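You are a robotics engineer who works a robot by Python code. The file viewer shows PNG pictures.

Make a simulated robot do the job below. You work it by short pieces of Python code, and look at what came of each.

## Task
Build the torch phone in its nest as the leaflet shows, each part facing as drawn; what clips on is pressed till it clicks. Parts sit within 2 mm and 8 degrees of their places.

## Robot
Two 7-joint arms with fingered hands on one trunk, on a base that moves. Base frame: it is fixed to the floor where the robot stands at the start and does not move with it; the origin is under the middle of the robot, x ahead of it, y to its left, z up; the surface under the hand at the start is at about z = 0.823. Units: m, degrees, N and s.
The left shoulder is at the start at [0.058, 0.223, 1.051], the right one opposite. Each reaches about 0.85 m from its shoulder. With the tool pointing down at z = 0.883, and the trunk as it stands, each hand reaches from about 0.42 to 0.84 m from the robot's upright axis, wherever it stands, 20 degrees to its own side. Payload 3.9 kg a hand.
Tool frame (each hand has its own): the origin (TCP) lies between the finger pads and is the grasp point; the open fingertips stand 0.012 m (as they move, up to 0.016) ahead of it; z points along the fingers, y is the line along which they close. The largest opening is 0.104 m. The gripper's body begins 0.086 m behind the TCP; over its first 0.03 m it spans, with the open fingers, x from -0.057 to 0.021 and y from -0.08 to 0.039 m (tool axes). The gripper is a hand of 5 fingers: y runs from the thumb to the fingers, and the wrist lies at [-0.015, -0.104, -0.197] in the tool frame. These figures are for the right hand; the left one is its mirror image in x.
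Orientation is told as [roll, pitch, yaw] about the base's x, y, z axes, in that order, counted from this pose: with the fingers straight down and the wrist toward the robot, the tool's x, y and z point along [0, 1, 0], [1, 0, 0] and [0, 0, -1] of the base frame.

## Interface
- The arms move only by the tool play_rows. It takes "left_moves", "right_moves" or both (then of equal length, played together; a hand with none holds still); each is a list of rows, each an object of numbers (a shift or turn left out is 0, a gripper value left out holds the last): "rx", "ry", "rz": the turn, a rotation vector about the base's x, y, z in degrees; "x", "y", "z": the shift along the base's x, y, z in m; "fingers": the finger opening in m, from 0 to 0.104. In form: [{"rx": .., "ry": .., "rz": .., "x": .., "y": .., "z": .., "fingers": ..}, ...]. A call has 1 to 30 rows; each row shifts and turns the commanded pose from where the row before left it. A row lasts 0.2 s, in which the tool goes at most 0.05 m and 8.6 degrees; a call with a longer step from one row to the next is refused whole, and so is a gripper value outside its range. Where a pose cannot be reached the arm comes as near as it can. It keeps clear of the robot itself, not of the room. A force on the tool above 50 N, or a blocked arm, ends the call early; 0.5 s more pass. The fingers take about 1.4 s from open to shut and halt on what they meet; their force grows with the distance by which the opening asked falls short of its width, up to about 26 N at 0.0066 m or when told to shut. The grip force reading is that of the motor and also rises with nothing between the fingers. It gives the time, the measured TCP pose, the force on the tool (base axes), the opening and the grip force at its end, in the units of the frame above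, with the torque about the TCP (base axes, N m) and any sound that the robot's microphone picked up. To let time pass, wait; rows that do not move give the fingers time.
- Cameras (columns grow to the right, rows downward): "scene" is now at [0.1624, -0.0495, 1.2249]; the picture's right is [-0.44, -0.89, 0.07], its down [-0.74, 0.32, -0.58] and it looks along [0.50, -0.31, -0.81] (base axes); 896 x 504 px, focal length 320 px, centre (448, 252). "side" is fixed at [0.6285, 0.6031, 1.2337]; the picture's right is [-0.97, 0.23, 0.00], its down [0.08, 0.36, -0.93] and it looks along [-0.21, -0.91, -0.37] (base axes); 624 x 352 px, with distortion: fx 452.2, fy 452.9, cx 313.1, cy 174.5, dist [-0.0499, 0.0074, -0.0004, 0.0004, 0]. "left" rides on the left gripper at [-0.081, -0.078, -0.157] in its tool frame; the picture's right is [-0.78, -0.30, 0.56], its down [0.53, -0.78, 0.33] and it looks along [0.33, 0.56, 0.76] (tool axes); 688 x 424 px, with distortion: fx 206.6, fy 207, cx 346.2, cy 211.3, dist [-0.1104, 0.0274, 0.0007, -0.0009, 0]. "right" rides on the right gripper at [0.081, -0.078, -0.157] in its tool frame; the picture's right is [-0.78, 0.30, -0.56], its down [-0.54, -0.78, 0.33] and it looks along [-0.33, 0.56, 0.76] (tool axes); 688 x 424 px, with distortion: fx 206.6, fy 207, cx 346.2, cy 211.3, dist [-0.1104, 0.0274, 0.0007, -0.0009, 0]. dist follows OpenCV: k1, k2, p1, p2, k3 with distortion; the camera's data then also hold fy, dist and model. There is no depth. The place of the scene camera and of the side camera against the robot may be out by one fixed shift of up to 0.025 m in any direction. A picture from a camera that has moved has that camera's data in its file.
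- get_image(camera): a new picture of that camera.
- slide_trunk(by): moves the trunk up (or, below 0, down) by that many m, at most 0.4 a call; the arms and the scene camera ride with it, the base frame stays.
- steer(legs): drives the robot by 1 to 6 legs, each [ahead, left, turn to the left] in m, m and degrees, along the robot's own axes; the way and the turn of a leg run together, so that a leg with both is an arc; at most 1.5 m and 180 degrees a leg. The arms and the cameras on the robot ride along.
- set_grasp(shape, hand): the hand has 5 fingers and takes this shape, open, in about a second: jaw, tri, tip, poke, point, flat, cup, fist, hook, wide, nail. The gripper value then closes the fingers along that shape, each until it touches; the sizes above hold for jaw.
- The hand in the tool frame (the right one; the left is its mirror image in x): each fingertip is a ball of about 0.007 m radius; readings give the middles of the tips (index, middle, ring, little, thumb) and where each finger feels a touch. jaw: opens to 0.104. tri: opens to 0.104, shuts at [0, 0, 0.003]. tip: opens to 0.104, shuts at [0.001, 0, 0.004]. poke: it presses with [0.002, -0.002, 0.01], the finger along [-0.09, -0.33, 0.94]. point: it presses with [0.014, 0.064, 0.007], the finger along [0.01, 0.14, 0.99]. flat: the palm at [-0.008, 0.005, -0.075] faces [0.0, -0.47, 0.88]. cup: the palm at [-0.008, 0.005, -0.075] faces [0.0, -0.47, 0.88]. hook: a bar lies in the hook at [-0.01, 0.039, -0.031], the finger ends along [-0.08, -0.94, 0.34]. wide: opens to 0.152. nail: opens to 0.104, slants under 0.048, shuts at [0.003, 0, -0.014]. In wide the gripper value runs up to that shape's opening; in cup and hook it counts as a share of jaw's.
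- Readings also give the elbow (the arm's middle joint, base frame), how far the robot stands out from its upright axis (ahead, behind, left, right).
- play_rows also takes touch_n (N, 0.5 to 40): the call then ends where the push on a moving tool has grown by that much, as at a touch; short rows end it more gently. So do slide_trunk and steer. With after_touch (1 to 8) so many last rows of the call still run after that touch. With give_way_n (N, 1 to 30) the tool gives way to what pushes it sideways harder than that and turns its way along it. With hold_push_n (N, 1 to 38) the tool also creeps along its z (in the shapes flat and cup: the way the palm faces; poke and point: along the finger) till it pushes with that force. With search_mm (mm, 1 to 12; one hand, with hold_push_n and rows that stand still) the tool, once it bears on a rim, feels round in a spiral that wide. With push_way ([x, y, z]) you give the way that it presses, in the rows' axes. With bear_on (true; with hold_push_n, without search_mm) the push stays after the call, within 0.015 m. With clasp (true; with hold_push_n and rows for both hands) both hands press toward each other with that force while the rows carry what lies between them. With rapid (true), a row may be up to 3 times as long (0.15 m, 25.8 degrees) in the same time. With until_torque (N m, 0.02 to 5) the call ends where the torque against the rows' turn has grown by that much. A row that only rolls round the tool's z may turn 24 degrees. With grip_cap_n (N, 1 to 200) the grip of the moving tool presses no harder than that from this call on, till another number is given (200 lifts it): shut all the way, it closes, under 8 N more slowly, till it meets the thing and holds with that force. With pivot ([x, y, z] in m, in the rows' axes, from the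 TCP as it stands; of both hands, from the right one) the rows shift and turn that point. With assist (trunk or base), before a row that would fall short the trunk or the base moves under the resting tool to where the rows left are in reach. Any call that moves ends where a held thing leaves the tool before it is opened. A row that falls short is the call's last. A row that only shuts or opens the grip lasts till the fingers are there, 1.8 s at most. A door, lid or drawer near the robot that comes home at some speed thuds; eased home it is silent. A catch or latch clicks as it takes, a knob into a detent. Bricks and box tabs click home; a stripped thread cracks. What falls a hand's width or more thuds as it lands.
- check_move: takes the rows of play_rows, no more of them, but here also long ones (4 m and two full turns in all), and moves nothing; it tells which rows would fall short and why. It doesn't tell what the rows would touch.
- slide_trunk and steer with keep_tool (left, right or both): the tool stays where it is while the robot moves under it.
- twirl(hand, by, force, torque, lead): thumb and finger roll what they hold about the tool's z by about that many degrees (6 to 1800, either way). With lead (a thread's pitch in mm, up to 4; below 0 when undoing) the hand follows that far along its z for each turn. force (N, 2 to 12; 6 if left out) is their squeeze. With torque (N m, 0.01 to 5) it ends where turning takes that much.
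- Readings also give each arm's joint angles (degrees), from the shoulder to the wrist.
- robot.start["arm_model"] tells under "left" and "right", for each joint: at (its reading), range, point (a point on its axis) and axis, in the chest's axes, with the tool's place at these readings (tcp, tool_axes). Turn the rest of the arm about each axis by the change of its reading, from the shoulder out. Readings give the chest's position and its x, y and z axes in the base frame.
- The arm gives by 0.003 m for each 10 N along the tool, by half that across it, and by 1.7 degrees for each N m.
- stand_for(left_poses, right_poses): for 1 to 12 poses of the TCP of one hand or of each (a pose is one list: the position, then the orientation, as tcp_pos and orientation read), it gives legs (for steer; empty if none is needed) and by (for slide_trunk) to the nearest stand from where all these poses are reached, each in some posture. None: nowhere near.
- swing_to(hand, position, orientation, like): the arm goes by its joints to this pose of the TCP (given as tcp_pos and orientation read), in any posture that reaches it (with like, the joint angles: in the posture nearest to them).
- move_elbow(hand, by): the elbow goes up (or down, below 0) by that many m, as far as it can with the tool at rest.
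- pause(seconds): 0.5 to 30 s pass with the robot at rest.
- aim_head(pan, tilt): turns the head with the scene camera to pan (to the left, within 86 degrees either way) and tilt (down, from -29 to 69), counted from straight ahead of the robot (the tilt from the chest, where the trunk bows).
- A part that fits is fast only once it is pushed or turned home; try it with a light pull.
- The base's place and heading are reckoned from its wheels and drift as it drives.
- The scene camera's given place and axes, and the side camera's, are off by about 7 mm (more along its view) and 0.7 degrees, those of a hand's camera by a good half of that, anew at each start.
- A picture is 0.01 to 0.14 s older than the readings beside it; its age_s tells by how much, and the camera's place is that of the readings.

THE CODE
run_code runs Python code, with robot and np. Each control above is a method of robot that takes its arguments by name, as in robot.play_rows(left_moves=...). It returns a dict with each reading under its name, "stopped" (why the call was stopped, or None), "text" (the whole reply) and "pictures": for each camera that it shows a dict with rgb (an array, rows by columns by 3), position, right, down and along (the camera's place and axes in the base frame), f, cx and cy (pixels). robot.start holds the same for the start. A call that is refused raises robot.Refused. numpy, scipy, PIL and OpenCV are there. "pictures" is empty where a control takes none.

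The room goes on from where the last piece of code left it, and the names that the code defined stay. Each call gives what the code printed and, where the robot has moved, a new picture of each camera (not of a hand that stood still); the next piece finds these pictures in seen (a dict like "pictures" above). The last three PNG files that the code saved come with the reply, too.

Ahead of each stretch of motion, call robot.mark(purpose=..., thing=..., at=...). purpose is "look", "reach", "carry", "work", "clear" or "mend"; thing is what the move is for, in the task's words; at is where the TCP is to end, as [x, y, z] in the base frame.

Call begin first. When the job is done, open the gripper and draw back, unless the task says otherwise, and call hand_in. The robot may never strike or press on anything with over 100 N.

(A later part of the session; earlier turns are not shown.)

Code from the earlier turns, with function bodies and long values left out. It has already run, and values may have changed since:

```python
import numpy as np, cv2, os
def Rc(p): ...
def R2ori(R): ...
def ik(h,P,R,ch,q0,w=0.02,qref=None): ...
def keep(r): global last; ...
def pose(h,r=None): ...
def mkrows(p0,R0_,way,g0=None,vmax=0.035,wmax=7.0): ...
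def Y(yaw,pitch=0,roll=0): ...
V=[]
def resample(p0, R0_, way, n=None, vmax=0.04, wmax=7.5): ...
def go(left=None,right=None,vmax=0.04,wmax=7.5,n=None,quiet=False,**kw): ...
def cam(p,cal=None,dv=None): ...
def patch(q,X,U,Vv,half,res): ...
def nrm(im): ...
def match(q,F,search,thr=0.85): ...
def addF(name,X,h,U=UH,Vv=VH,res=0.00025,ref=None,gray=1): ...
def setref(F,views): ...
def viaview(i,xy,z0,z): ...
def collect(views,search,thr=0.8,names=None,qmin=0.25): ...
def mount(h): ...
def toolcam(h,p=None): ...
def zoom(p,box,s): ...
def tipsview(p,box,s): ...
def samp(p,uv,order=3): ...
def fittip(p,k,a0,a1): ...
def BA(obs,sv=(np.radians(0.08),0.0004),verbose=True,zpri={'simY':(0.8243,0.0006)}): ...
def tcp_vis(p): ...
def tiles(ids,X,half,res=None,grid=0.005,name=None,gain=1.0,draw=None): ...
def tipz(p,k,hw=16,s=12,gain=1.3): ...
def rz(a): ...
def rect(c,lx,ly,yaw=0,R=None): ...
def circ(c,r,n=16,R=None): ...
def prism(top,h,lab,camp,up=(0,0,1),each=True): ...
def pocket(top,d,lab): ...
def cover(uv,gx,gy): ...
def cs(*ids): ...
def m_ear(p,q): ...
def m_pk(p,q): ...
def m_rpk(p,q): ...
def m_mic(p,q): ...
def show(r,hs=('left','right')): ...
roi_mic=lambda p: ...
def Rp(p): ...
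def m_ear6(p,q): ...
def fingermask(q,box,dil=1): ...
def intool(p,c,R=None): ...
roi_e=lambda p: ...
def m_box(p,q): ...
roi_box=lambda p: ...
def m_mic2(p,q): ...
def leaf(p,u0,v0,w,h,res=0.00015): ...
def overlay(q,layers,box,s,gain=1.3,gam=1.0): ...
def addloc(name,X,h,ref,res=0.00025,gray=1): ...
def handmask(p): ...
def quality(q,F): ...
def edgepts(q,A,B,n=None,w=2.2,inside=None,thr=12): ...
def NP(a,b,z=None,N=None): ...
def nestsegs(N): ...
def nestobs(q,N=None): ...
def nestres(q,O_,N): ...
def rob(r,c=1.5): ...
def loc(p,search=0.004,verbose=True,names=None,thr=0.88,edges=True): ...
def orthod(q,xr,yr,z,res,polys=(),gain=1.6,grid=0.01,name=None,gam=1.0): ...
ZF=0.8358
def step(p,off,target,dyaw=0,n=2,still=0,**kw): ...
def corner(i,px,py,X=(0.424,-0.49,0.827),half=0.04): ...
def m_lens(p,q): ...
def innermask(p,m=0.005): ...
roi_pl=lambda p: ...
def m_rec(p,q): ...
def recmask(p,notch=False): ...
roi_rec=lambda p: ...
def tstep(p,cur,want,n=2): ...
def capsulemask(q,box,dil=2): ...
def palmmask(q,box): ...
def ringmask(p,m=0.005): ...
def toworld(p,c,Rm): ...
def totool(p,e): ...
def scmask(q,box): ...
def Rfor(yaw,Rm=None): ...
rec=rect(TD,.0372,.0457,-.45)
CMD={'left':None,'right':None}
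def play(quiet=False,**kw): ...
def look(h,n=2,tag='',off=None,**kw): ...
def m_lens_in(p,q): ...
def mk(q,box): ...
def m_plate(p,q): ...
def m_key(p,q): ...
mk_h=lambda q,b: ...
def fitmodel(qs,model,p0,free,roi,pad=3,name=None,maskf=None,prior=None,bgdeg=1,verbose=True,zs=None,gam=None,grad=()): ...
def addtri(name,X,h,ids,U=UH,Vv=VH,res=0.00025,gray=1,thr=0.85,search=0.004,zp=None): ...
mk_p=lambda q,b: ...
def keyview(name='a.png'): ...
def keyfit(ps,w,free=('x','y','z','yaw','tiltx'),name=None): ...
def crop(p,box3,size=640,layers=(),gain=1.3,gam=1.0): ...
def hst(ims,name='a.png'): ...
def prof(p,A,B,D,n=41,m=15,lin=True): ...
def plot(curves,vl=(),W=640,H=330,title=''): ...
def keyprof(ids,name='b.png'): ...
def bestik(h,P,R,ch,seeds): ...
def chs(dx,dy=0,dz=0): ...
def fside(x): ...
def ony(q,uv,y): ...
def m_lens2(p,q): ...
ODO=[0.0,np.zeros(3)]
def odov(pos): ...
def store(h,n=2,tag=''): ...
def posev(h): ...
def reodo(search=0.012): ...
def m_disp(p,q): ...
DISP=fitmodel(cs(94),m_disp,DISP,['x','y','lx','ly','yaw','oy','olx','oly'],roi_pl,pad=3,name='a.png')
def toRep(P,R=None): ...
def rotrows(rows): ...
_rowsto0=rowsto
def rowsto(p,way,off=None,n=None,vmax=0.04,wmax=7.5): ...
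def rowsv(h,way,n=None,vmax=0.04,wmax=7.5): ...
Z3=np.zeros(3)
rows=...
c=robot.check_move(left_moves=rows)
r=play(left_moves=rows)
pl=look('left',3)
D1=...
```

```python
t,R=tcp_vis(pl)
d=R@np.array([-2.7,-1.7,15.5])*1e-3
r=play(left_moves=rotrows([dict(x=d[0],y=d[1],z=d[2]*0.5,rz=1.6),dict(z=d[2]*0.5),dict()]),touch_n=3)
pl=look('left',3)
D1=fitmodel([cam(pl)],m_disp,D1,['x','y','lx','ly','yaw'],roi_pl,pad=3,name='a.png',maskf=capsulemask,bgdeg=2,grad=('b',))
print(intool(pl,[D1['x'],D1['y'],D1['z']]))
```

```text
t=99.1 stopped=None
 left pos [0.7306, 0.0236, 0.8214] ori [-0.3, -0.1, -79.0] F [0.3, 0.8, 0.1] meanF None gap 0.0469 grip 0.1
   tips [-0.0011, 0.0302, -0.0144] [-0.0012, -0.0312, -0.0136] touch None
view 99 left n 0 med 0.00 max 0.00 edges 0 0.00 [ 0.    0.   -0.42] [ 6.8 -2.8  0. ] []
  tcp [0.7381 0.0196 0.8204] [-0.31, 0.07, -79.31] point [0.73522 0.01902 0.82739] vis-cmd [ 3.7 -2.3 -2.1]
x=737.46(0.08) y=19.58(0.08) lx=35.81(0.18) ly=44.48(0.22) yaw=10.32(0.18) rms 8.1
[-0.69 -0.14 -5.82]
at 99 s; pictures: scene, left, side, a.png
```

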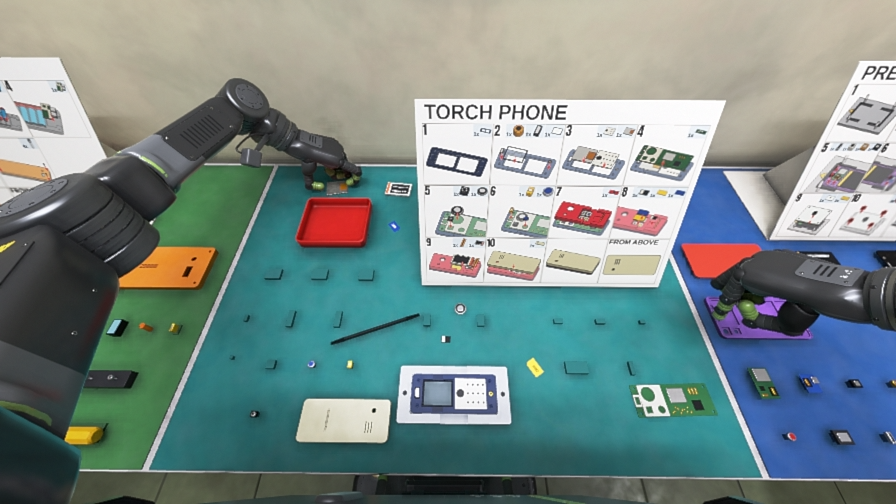

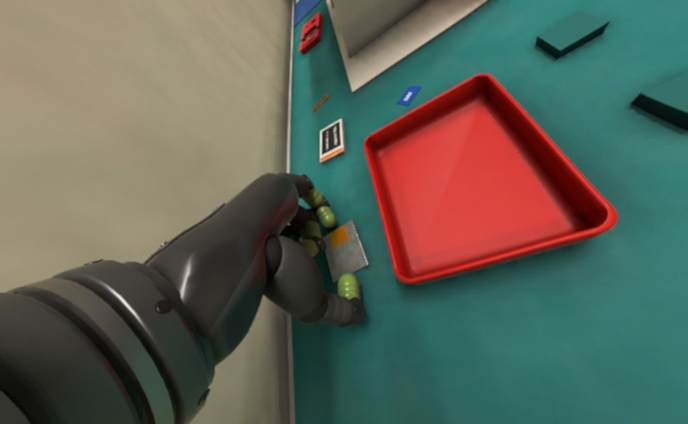

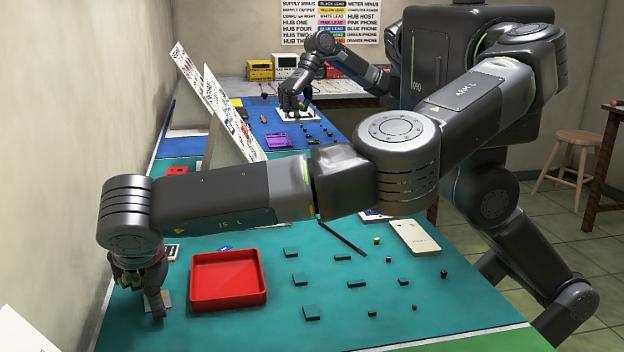

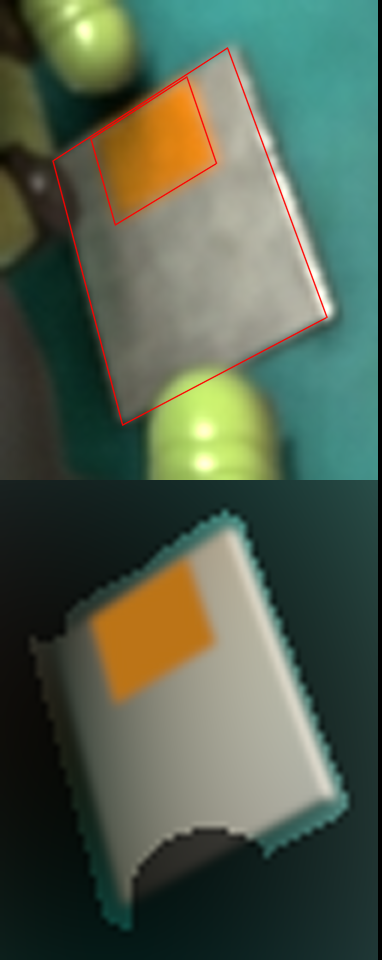

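```python
d=R@np.array([-0.3,0.6,0])*1e-3
r=play(left_moves=[dict(x=float(d[0]),y=float(d[1]),z=-0.0015)]+[dict(z=-0.001)]*5,touch_n=1.5)
pl=look('left',2)
D1=fitmodel([cam(pl)],m_disp,D1,['x','y','lx','ly','yaw'],roi_pl,pad=3,maskf=capsulemask,bgdeg=2,grad=('b',))
print(intool(pl,[D1['x'],D1['y'],D1['z']]))
```

```text
t=100.9 stopped=stopped in row 6 (left hand): the force on the tool changed by as much as was asked; the commanded pose now lies on the row's line, as far along as the tool got
 left pos [0.7303, 0.0229, 0.8171] ori [-0.3, -0.1, -79.0] F [0.1, 0.2, 0.6] meanF None gap 0.0469 grip 0.2
   tips [-0.0011, 0.0302, -0.0144] [-0.0012, -0.0312, -0.0136] touch None
 stopped in row 6 (left hand): the force on the tool changed by as much as was asked; the commanded pose now lies on the row's line, as far along as the tool got
view 100 left n 0 med 0.00 max 0.00 edges 0 0.00 [ 0.    0.   -0.42] [ 6.8 -2.8  0. ] []
  tcp [0.7391 0.0194 0.8178] [-0.35, 0.04, -79.47] point [0.73616 0.01886 0.82478] vis-cmd [0. 0. 0.]
x=739.10(0.11) y=19.11(0.09) lx=38.33(0.23) ly=45.24(0.21) yaw=10.38(0.19) rms 8.5
[-0.07  0.29 -8.44]
at 101 s; pictures: scene, left, side
```

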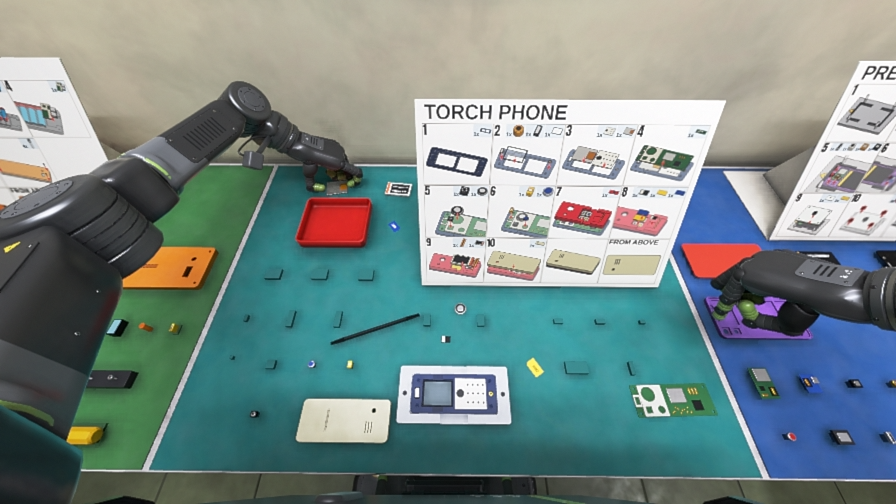

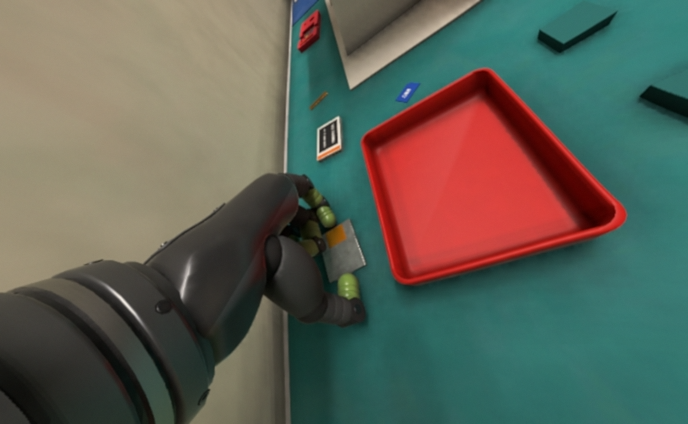

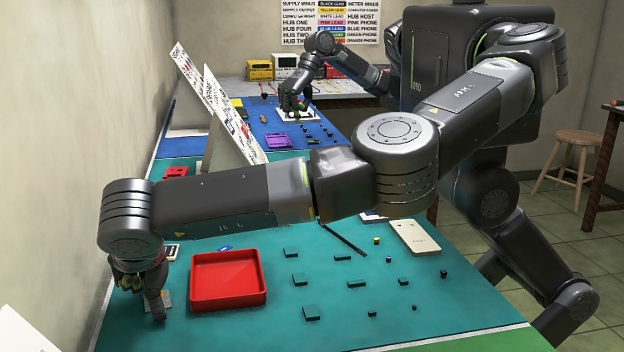

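```python
r=play(left_moves=[dict(fingers=0),dict(),dict(),dict()],grip_cap_n=3)
pl=look('left',2)
```

```text
t=102.3 stopped=None
 left pos [0.7304, 0.0228, 0.8174] ori [-0.3, -0.1, -79.0] F [-0.1, 0.1, 0.6] meanF [0.12, 0.04, 0.33] gap 0.041 grip 2.7
   tips [-0.0013, 0.0274, -0.0141] [-0.0016, -0.0277, -0.0149] touch [[0.0018, 0.0211, -0.0081], None, None, None, [0.0018, -0.0227, -0.008]]
view 101 left n 0 med 0.00 max 0.00 edges 0 0.00 [ 0.    0.   -0.42] [ 6.8 -2.8  0. ] []
  tcp [0.7391 0.0194 0.8182] [-0.34, 0.04, -79.46] point [0.7362  0.01888 0.82519] vis-cmd [0.  0.  0.4]
at 102 s; pictures: scene, left, side
```

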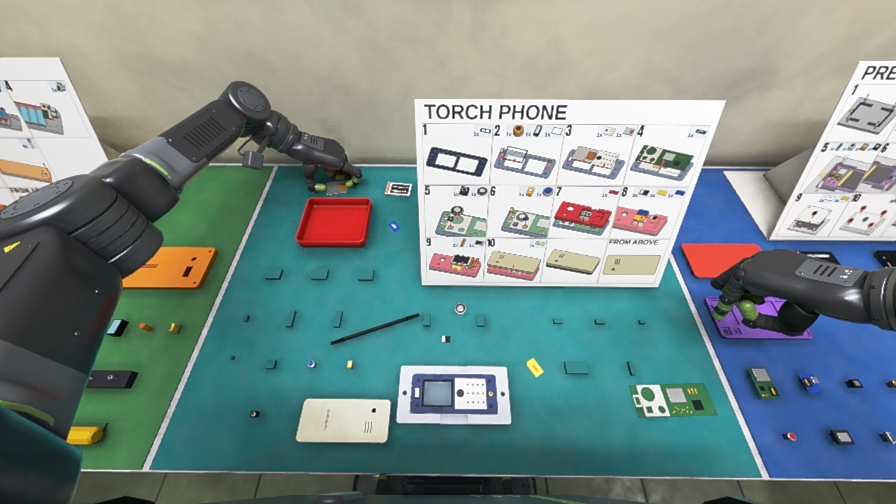

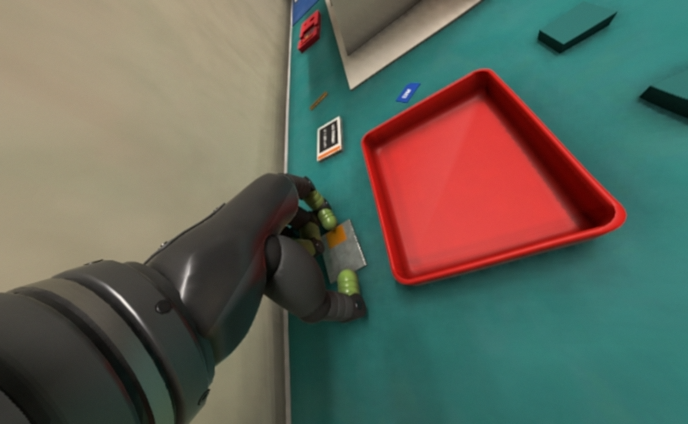

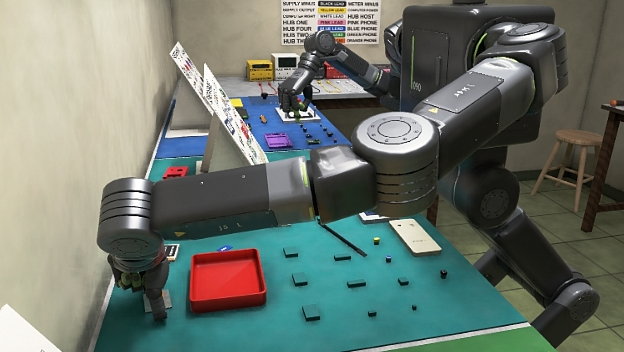

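```python
robot.mark(purpose='carry',thing='display',at=[0.317,-0.211,0.83])
r=play(left_moves=[dict(z=0.004),dict(z=0.008),dict(z=0.008),dict(z=0.015,x=-0.003),dict(z=0.02,x=-0.01)])
pl=look('left',3)
w=toworld(pl,np.array([0,-0.0008,-0.0092]),Y(-90).T)
D0=dict(D1,lx=0.0360,ly=0.0447); D0.update(w)
D2=fitmodel([cam(pl)],m_disp,D0,['x','y','yaw','tiltx','tilty'],roi_pl,pad=3,name='a.png',maskf=capsulemask,bgdeg=2,grad=('b',))
CH,RH=totool(pl,D2); print(np.round(CH*1e3,2))
```

```text
t=103.8 stopped=None
 left pos [0.7153, 0.0224, 0.872] ori [-0.3, 0.0, -79.0] F [0.0, 0.5, 0.1] meanF None gap 0.0411 grip 2.5
   tips [-0.0013, 0.0274, -0.0141] [-0.001, -0.0282, -0.0145] touch [[0.003, 0.0227, -0.0077], None, None, None, [0.0031, -0.0224, -0.0079]]
view 102 left n 0 med 0.00 max 0.00 edges 0 0.00 [ 0.    0.   -0.42] [ 6.8 -2.7  0. ] []
  tcp [0.7253 0.0188 0.8723] [-0.21, 0.07, -79.35] point [0.72233 0.01821 0.87932] vis-cmd [-0.8 -0.6 -0.4]
x=725.00(0.08) y=19.53(0.10) yaw=10.38(0.27) tiltx=-0.08(0.45) tilty=0.70(0.60) rms 9.6
[-0.14 -0.81 -9.2 ]
at 104 s; pictures: scene, left, side, a.png
```

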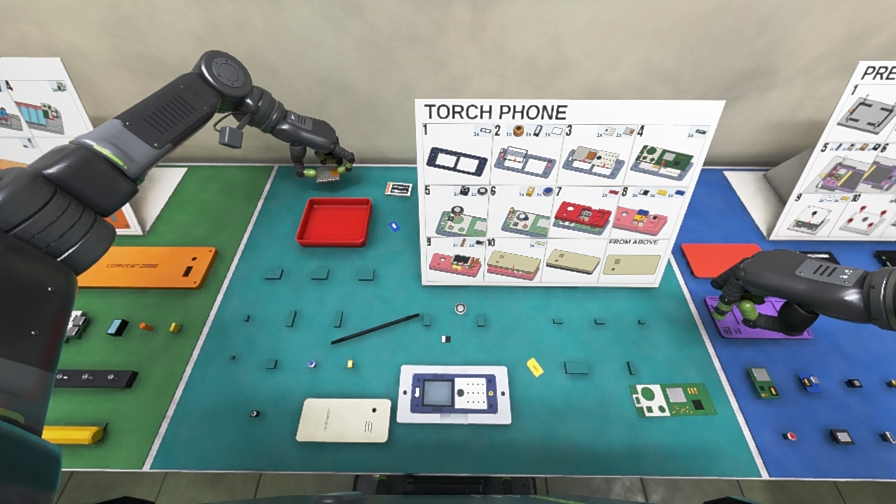

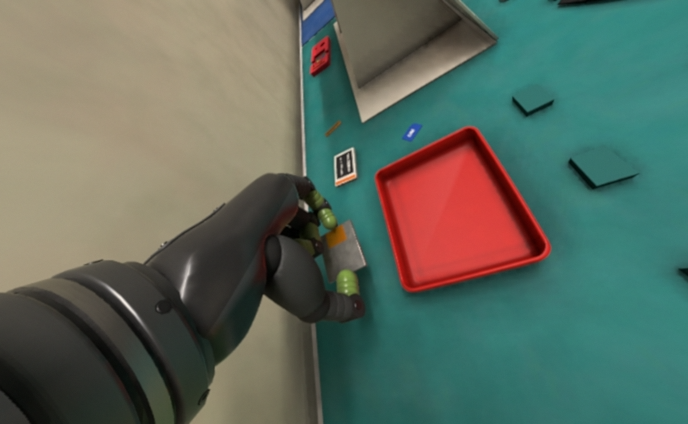

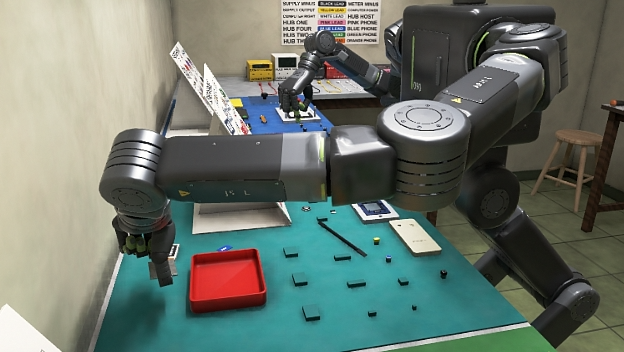

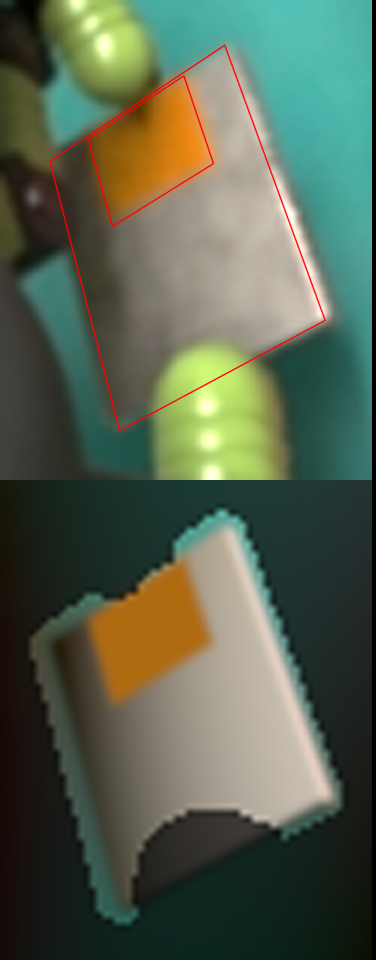

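```python
r=keep(robot.steer(legs=[[-0.165,0,0]])); show(r,['left','right']); print(r['robot x, y, heading'])
CMD['left']=None; CMD['right']=None; STAND=3
psn=reodo()
pr=look('right',3,search=0.005)
pl=look('left',3,search=0.005,off=CH)
w=toworld(pl,CH,RH); D0=dict(D2); D0.update(w); print({k:round(float(v),4) for k,v in w.items()})
D2=fitmodel([cam(pl),cam(psn)],m_disp,D0,['x','y','z','yaw','tiltx','tilty'],roi_pl,pad=3,name='a.png',maskf=capsulemask,bgdeg=2,grad=('b',))
print(np.round(totool(pl,D2)[0]*1e3,2))
```

```text
t=105.7 stopped=None
 left pos [0.5527, 0.0228, 0.8722] ori [-0.3, 0.1, -78.9] F [-0.5, -0.5, 0.8] meanF None gap 0.0411 grip 3.1
   tips [-0.0013, 0.0274, -0.0141] [-0.001, -0.0282, -0.0145] touch [[0.0036, 0.0231, -0.0075], None, None, None, [0.0032, -0.0221, -0.0067]]
 right pos [0.2383, -0.597, 0.9301] ori [-0.3, -0.2, 35.8] F [0.0, 0.0, 0.0] meanF None gap 0.0 grip 0.0
   tips [0.0013, 0.0016, 0.003] [0.0059, -0.003, -0.0406] touch None
[-0.0303, -0.2145, 0.5]
view 103 scene n 39 med 0.07 max 0.42 edges 0 0.00 [-0.09  0.04 -0.61] [ 3.5  1.5 -0.2] ['screwL', 'screwR', 'covhole', 'simY', 'sd', 'spk', 'brd1', 'brd2', 'brd3', 'brd4', 'spudL', 'spudR']
view 103 scene n 39 med 0.07 max 0.42 edges 80 0.14 [-0.09  0.03 -0.61] [ 3.4  1.6 -0.3] ['screwL', 'screwR', 'covhole', 'simY', 'sd', 'spk', 'brd1', 'brd2', 'brd3', 'brd4', 'spudL', 'spudR']
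odo yaw -0.61 shift at cam [3.1 0.7 0. ]
view 104 right n 30 med 0.11 max 0.25 edges 80 0.07 [-0.03 -0.13 -0.48] [ 0.3 -0.4 -0. ] ['screwL', 'screwR', 'simY', 'sd', 'brd1', 'brd2', 'brd4']
  tcp [ 0.2381 -0.5992  0.9297] [-0.27, -0.28, 35.26] point [ 0.23628 -0.59674  0.93674] vis-cmd [0. 0. 0.]
view 105 left n 6 med 0.14 max 1.62 edges 39 0.07 [ 0.31  0.07 -0.92] [ 7.8 -5.5  1.6] ['screwL', 'covhole', 'sd', 'spudL', 'spudR']
  tcp [0.5601 0.0157 0.8726] [-0.16, 0.45, -79.62] point [0.55982 0.0164  0.8818 ] vis-cmd [0. 0. 0.]
{'x': 0.5598, 'y': 0.0164, 'z': 0.8818, 'tiltx': 0.2935, 'tilty': 0.6565, 'yaw': 10.1154}
x=560.79(0.27) y=15.63(0.18) z=880.36(0.38) yaw=10.04(0.34) tiltx=0.12(0.60) tilty=-2.21(0.67) rms 14.0
[ 0.67  0.12 -7.77]
at 106 s; pictures: scene, right, left, side, a.png
```

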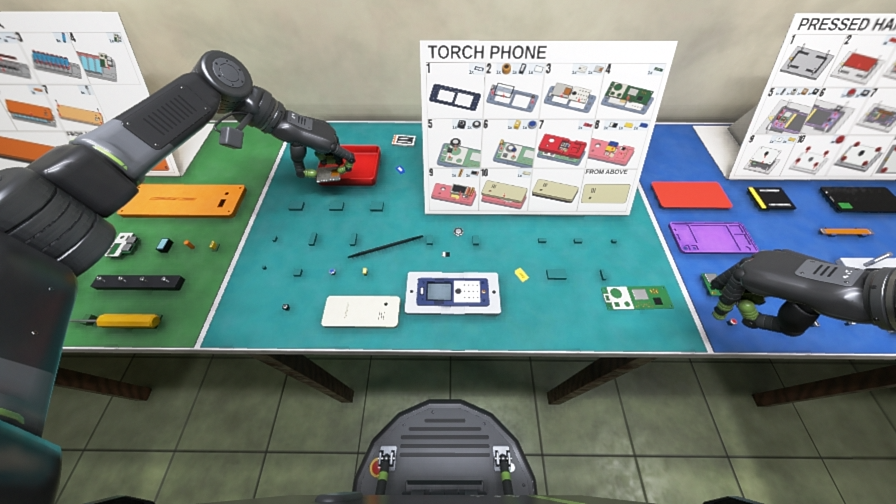

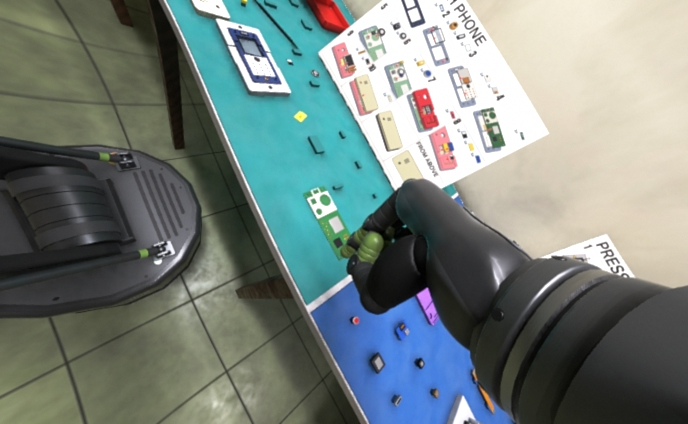

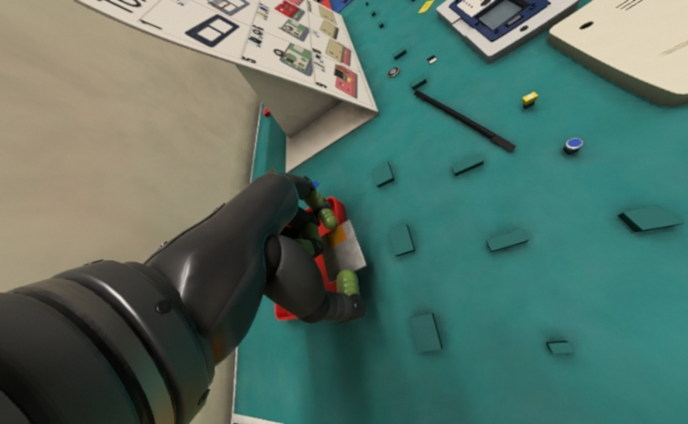

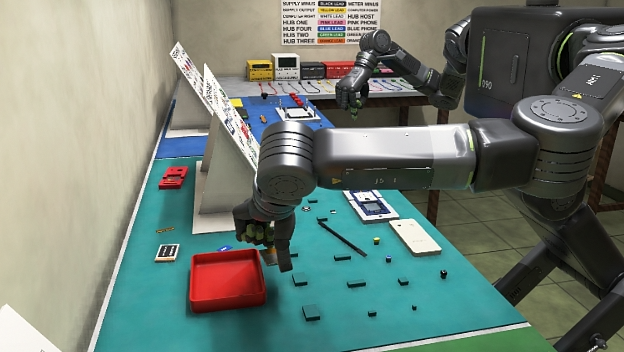

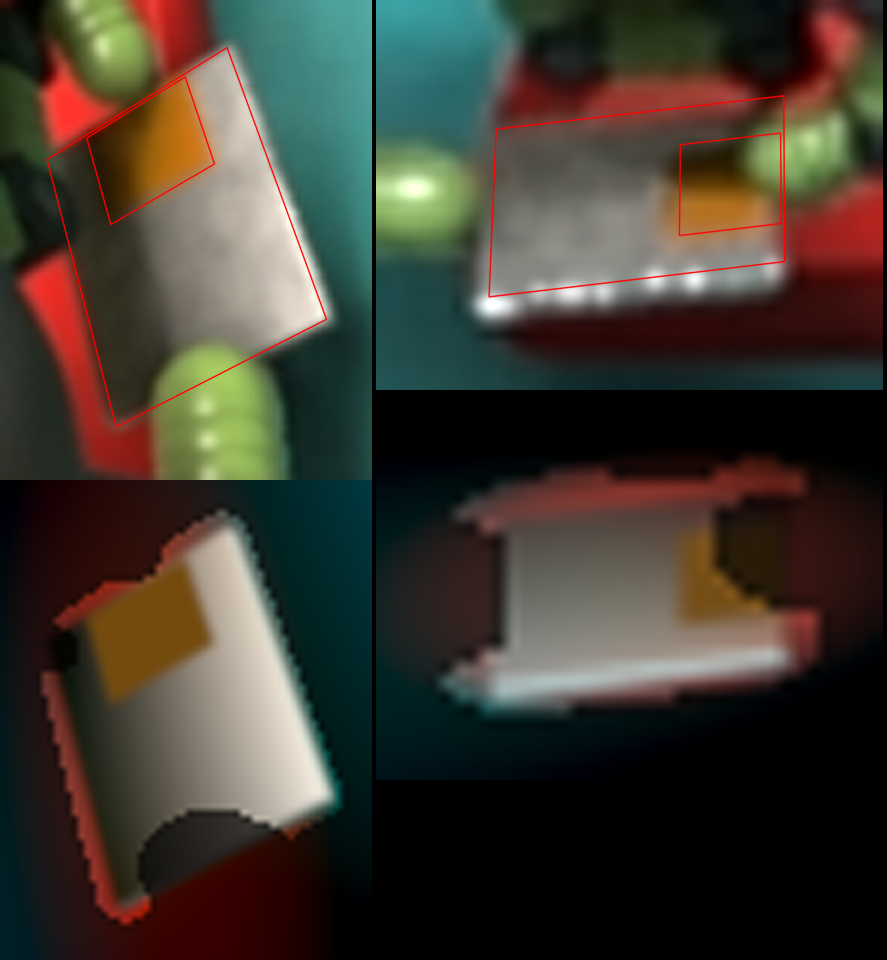

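```python
V[105]['dv']=V[105]['dv0'].copy()
CH=np.array([-0.1,-0.7,-9.1])*1e-3
Rd=Rp(dict(yaw=-0.45,tiltx=0,tilty=-4.0)); RT=Rd@RH.T; print(np.round(R2ori(RT),2),np.round(Rd[:,0],3))
TD=np.array([0.3173,-0.21107,ZF])
Pend=np.array([TD[0],TD[1],0.848])-RT@CH
wayL=[([0.43,-0.07,0.872],Y(-84)),(Pend+[0.015,0.02,0.018],RT),(Pend,RT)]
wayR=[([0.30,-0.565,0.875],Y(10),0.047),([0.3115,-0.5585,0.845],Y(1.6),0.047)]
rl=rowsv('left',wayL,11); rr=rowsv('right',wayR,11)
robot.mark(purpose='reach',thing='board',at=[0.3115,-0.5585,0.845])
keep(robot.set_grasp(shape='nail',hand='right'))
c=robot.check_move(left_moves=rl,right_moves=rr); print(c['text'][:300])
```

```text
[  4.49   0.13 -90.17] [ 0.998 -0.008  0.07 ]
every row is in reach
left fingertips at the last pose, as now bent (base frame): [[0.314, -0.237, 0.852], [0.321, -0.206, 0.892], [0.336, -0.204, 0.901], [0.348, -0.203, 0.907], [0.314, -0.182, 0.853]]
right fingertips at the last pose, as now bent (base frame): [[0.371, -0.555, 0.841], [0.309, -0.
at 107 s; pictures: scene, right, side
```

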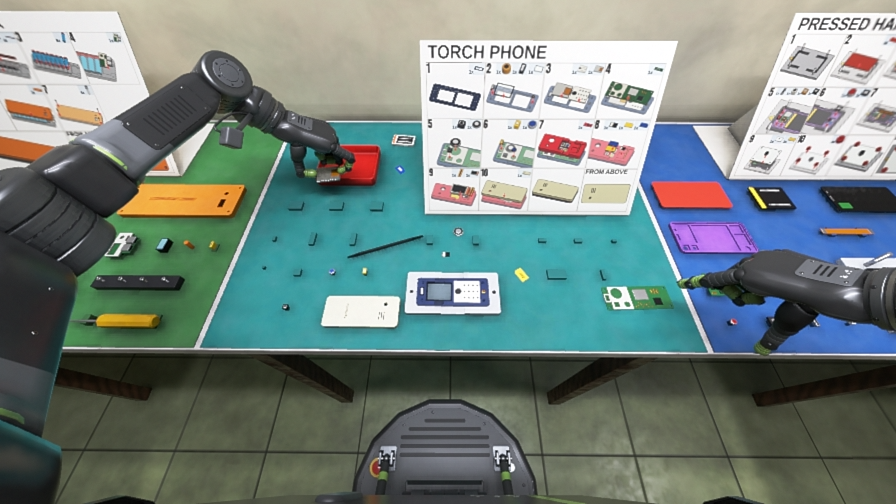

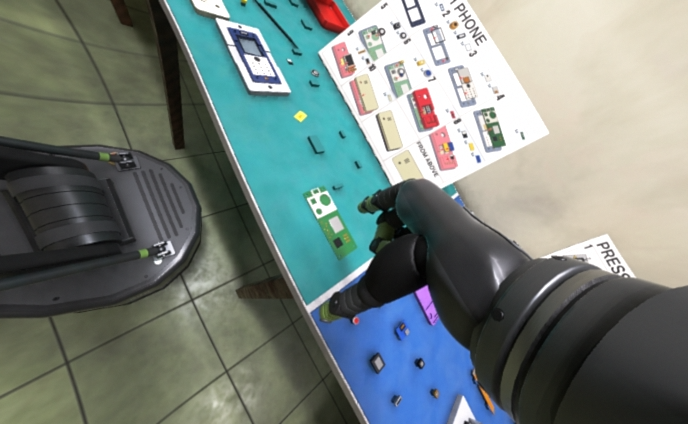

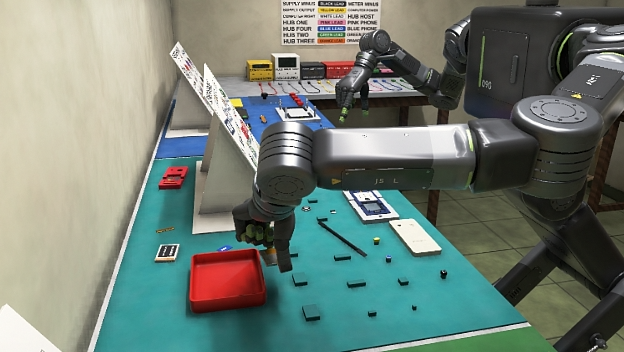

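```python
robot.mark(purpose='carry',thing='display',at=[0.317,-0.211,0.83])
r=play(left_moves=rl+[dict()],right_moves=rr+[dict()]); print(r['left_joint angles'],r['right_joint angles'])
psn=look('scene',4); pl=look('left',3,off=CH); pr=look('right',3)
def dispfit(ps,w,free=('x','y','z','yaw','tiltx','tilty'),name='a.png',**kw):
    D0=dict(D2); D0.update(w)
    return fitmodel([cam(p) for p in ps],m_disp,D0,list(free),roi_pl,pad=1,name=name,maskf=capsulemask,bgdeg=2,grad=('b',),**kw)
w=toworld(pl,CH,RH); print({k:round(float(v),4) for k,v in w.items()})
def dispview(ps,w,name='b.png'):
    D0=dict(D2); D0.update(w); bx=np.vstack([rect(TD,0.058,0.066),rect([TD[0],TD[1],w['z']],0.05,0.055)])
    hst([crop(p,bx,layers=m_disp(D0,cam(p))+[('r',rec,None)],gam=0.7,gain=1.0) for p in ps],name)
dispview([pl,psn],w)
D3=dispfit([pl,psn],w); print(np.round(totool(pl,D3)[0]*1e3,2))
```

```text
t=110.1 stopped=None
 left pos [0.316, -0.2102, 0.8372] ori [4.4, 0.1, -89.3] F [0.4, 0.3, -0.7] meanF None gap 0.0411 grip 2.8
   tips [-0.0013, 0.0274, -0.0141] [-0.001, -0.0282, -0.0145] touch [[0.0029, 0.023, -0.0078], None, None, None, [0.003, -0.022, -0.006]]
 right pos [0.3122, -0.5569, 0.8434] ori [0.1, 0.1, 2.0] F [0.0, 0.1, 0.6] meanF None gap 0.0475 grip 0.1
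   tips [0.0009, 0.0315, -0.014] [0.0009, -0.0307, -0.0136] touch None
[69.8, 36.6, -87.4, 116.8, 71.6, -51.3, -12.5] [-15.1, 44.3, 15.5, 134.9, 39.1, -78.8, 20.0]
view 106 scene n 34 med 0.08 max 0.31 edges 61 0.12 [-0.06  0.05 -0.62] [3.  1.2 0.2] ['screwR', 'covhole', 'simY', 'spk', 'brd1', 'brd2', 'brd4']
view 107 left n 12 med 0.18 max 0.37 edges 54 0.09 [ 0.1  -0.19 -0.4 ] [ 1.9 -3.3 -0.8] ['screwR', 'covhole', 'covgrill', 'spudR']
  tcp [ 0.3202 -0.2139  0.8378] [4.68, 0.21, -89.82] point [ 0.31931 -0.21327  0.84686] vis-cmd [-2.   3.1 -1.5]
view 108 right n 8 med 0.15 max 0.64 edges 22 0.18 [ 0.03 -0.13 -0.46] [ 0.9 -3.3  1.6] ['screwR', 'simY', 'brd1', 'brd2']
  tcp [ 0.3123 -0.5591  0.844 ] [0.2, 0.01, 1.61] point [ 0.31217 -0.55611  0.851  ] vis-cmd [ 0.6 -0.2 -0.7]
{'x': 0.3193, 'y': -0.2133, 'z': 0.8469, 'tiltx': 0.0813, 'tilty': -4.1849, 'yaw': -0.1047}
x=318.20(0.29) y=-213.37(0.19) z=849.73(0.47) yaw=-4.96(0.56) tiltx=0.64(1.05) tilty=-0.27(0.71) rms 9.4
[ -0.98  -0.61 -12.06]
at 110 s; pictures: scene, right, left, side, b.png, a.png
```

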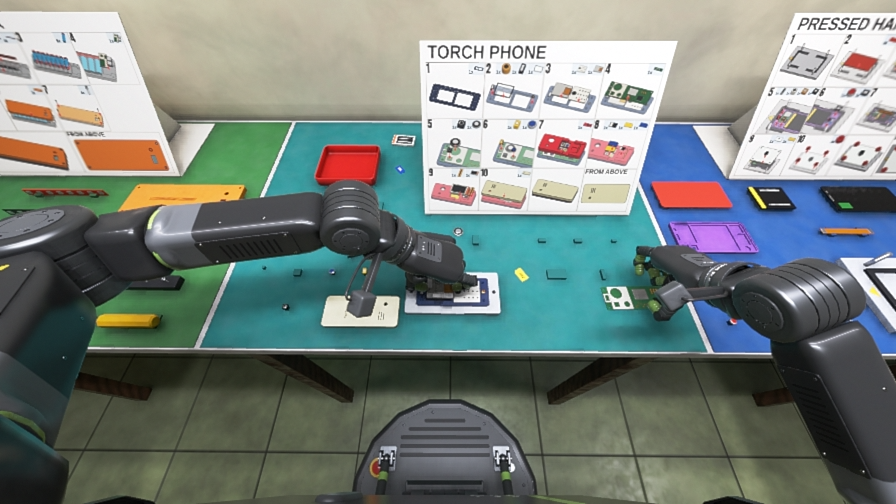

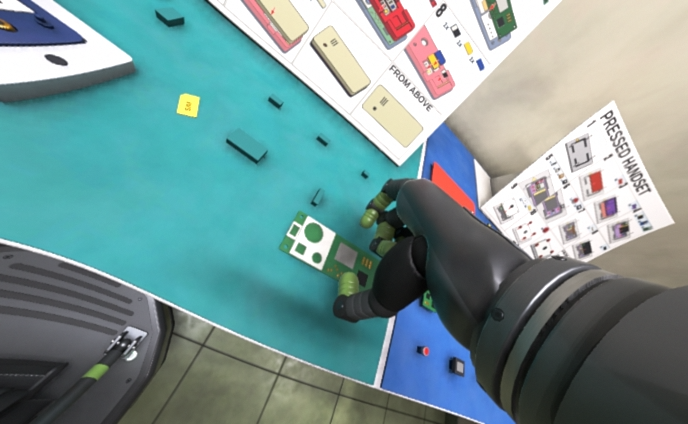

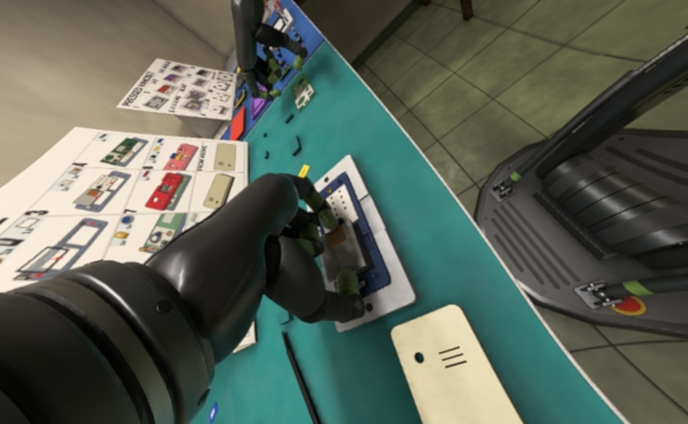

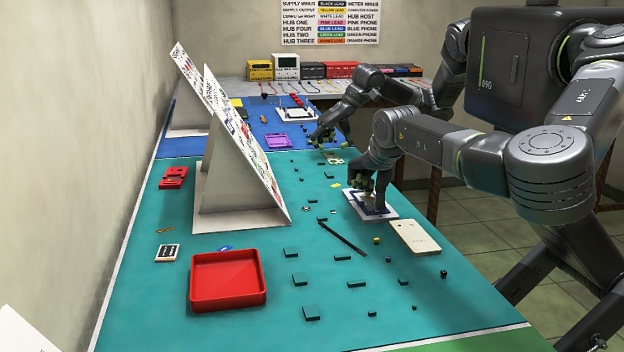

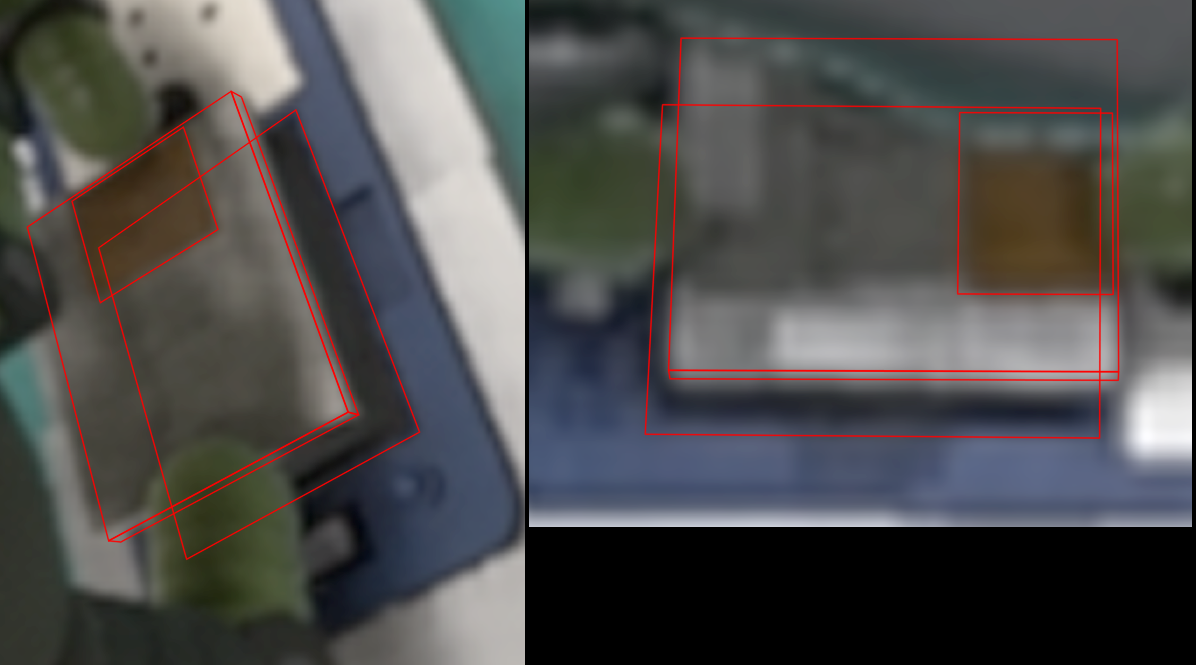

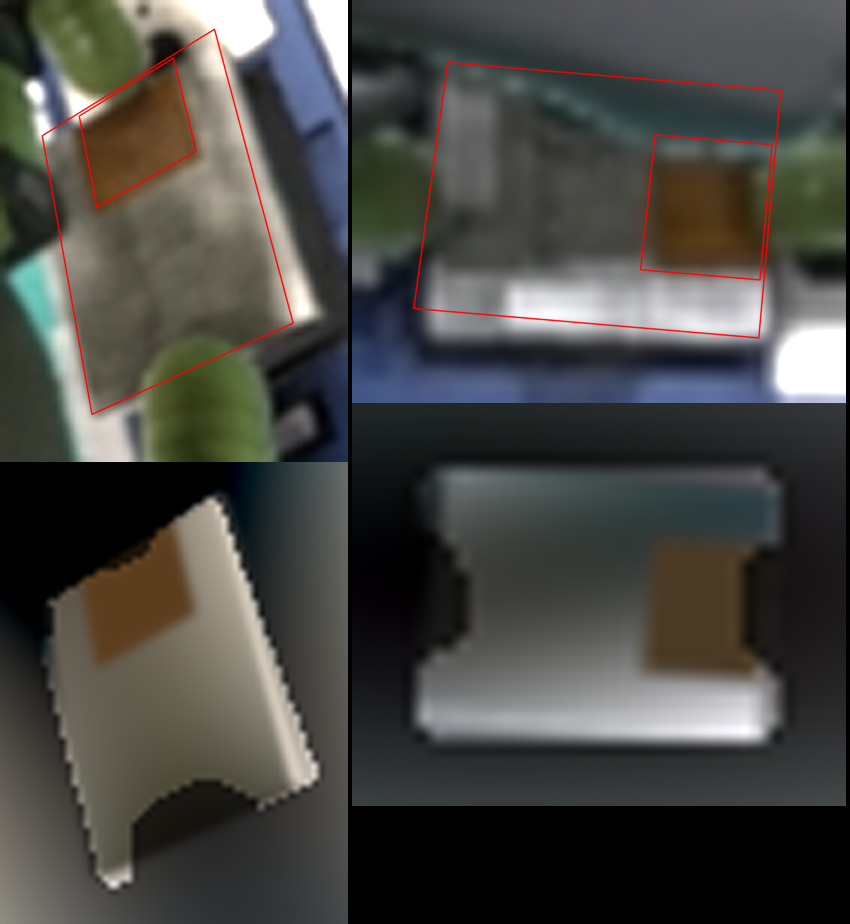

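```python
r=step(pl,CH,[0.3176,-0.2114,0.8418],dyaw=-0.3,n=2,still=1,touch_n=3)
psn=look('scene',6); pl=look('left',4,off=CH)
w=toworld(pl,CH,RH); print({k:round(float(v),4) for k,v in w.items()})
dispview([pl,psn],w)
box=np.array([315,215,375,290])
hst([overlay(cam(V[i]),[],box,8,1.0,0.6) for i in(102,105,107,pl['i'])],'a.png')
```

```text
step [-1.71  1.87 -5.06]
t=110.9 stopped=None
 left pos [0.3158, -0.2087, 0.8339] ori [4.3, 0.0, -89.9] F [0.2, -0.5, 0.2] meanF None gap 0.0411 grip 3.9
   tips [-0.0013, 0.0274, -0.0141] [-0.001, -0.0282, -0.0145] touch [[0.0024, 0.0231, -0.0085], None, None, None, [0.0031, -0.0222, -0.0067]]
view 109 scene n 34 med 0.07 max 0.33 edges 60 0.11 [-0.06  0.05 -0.62] [3.  1.3 0.2] ['screwR', 'covhole', 'simY', 'spk', 'brd1', 'brd2', 'brd4']
view 110 left n 12 med 0.17 max 0.36 edges 53 0.10 [ 0.15 -0.22 -0.53] [ 4.4 -2.2 -1. ] ['screwR', 'covhole', 'covgrill', 'spudR']
  tcp [ 0.3189 -0.2112  0.8335] [4.67, 0.3, -90.3] point [ 0.31802 -0.21051  0.84255] vis-cmd [-1.6  4.  -0.8]
{'x': 0.318, 'y': -0.2105, 'z': 0.8426, 'tiltx': 0.1661, 'tilty': -4.1735, 'yaw': -0.5975}
at 111 s; pictures: scene, left, side, b.png, a.png
```

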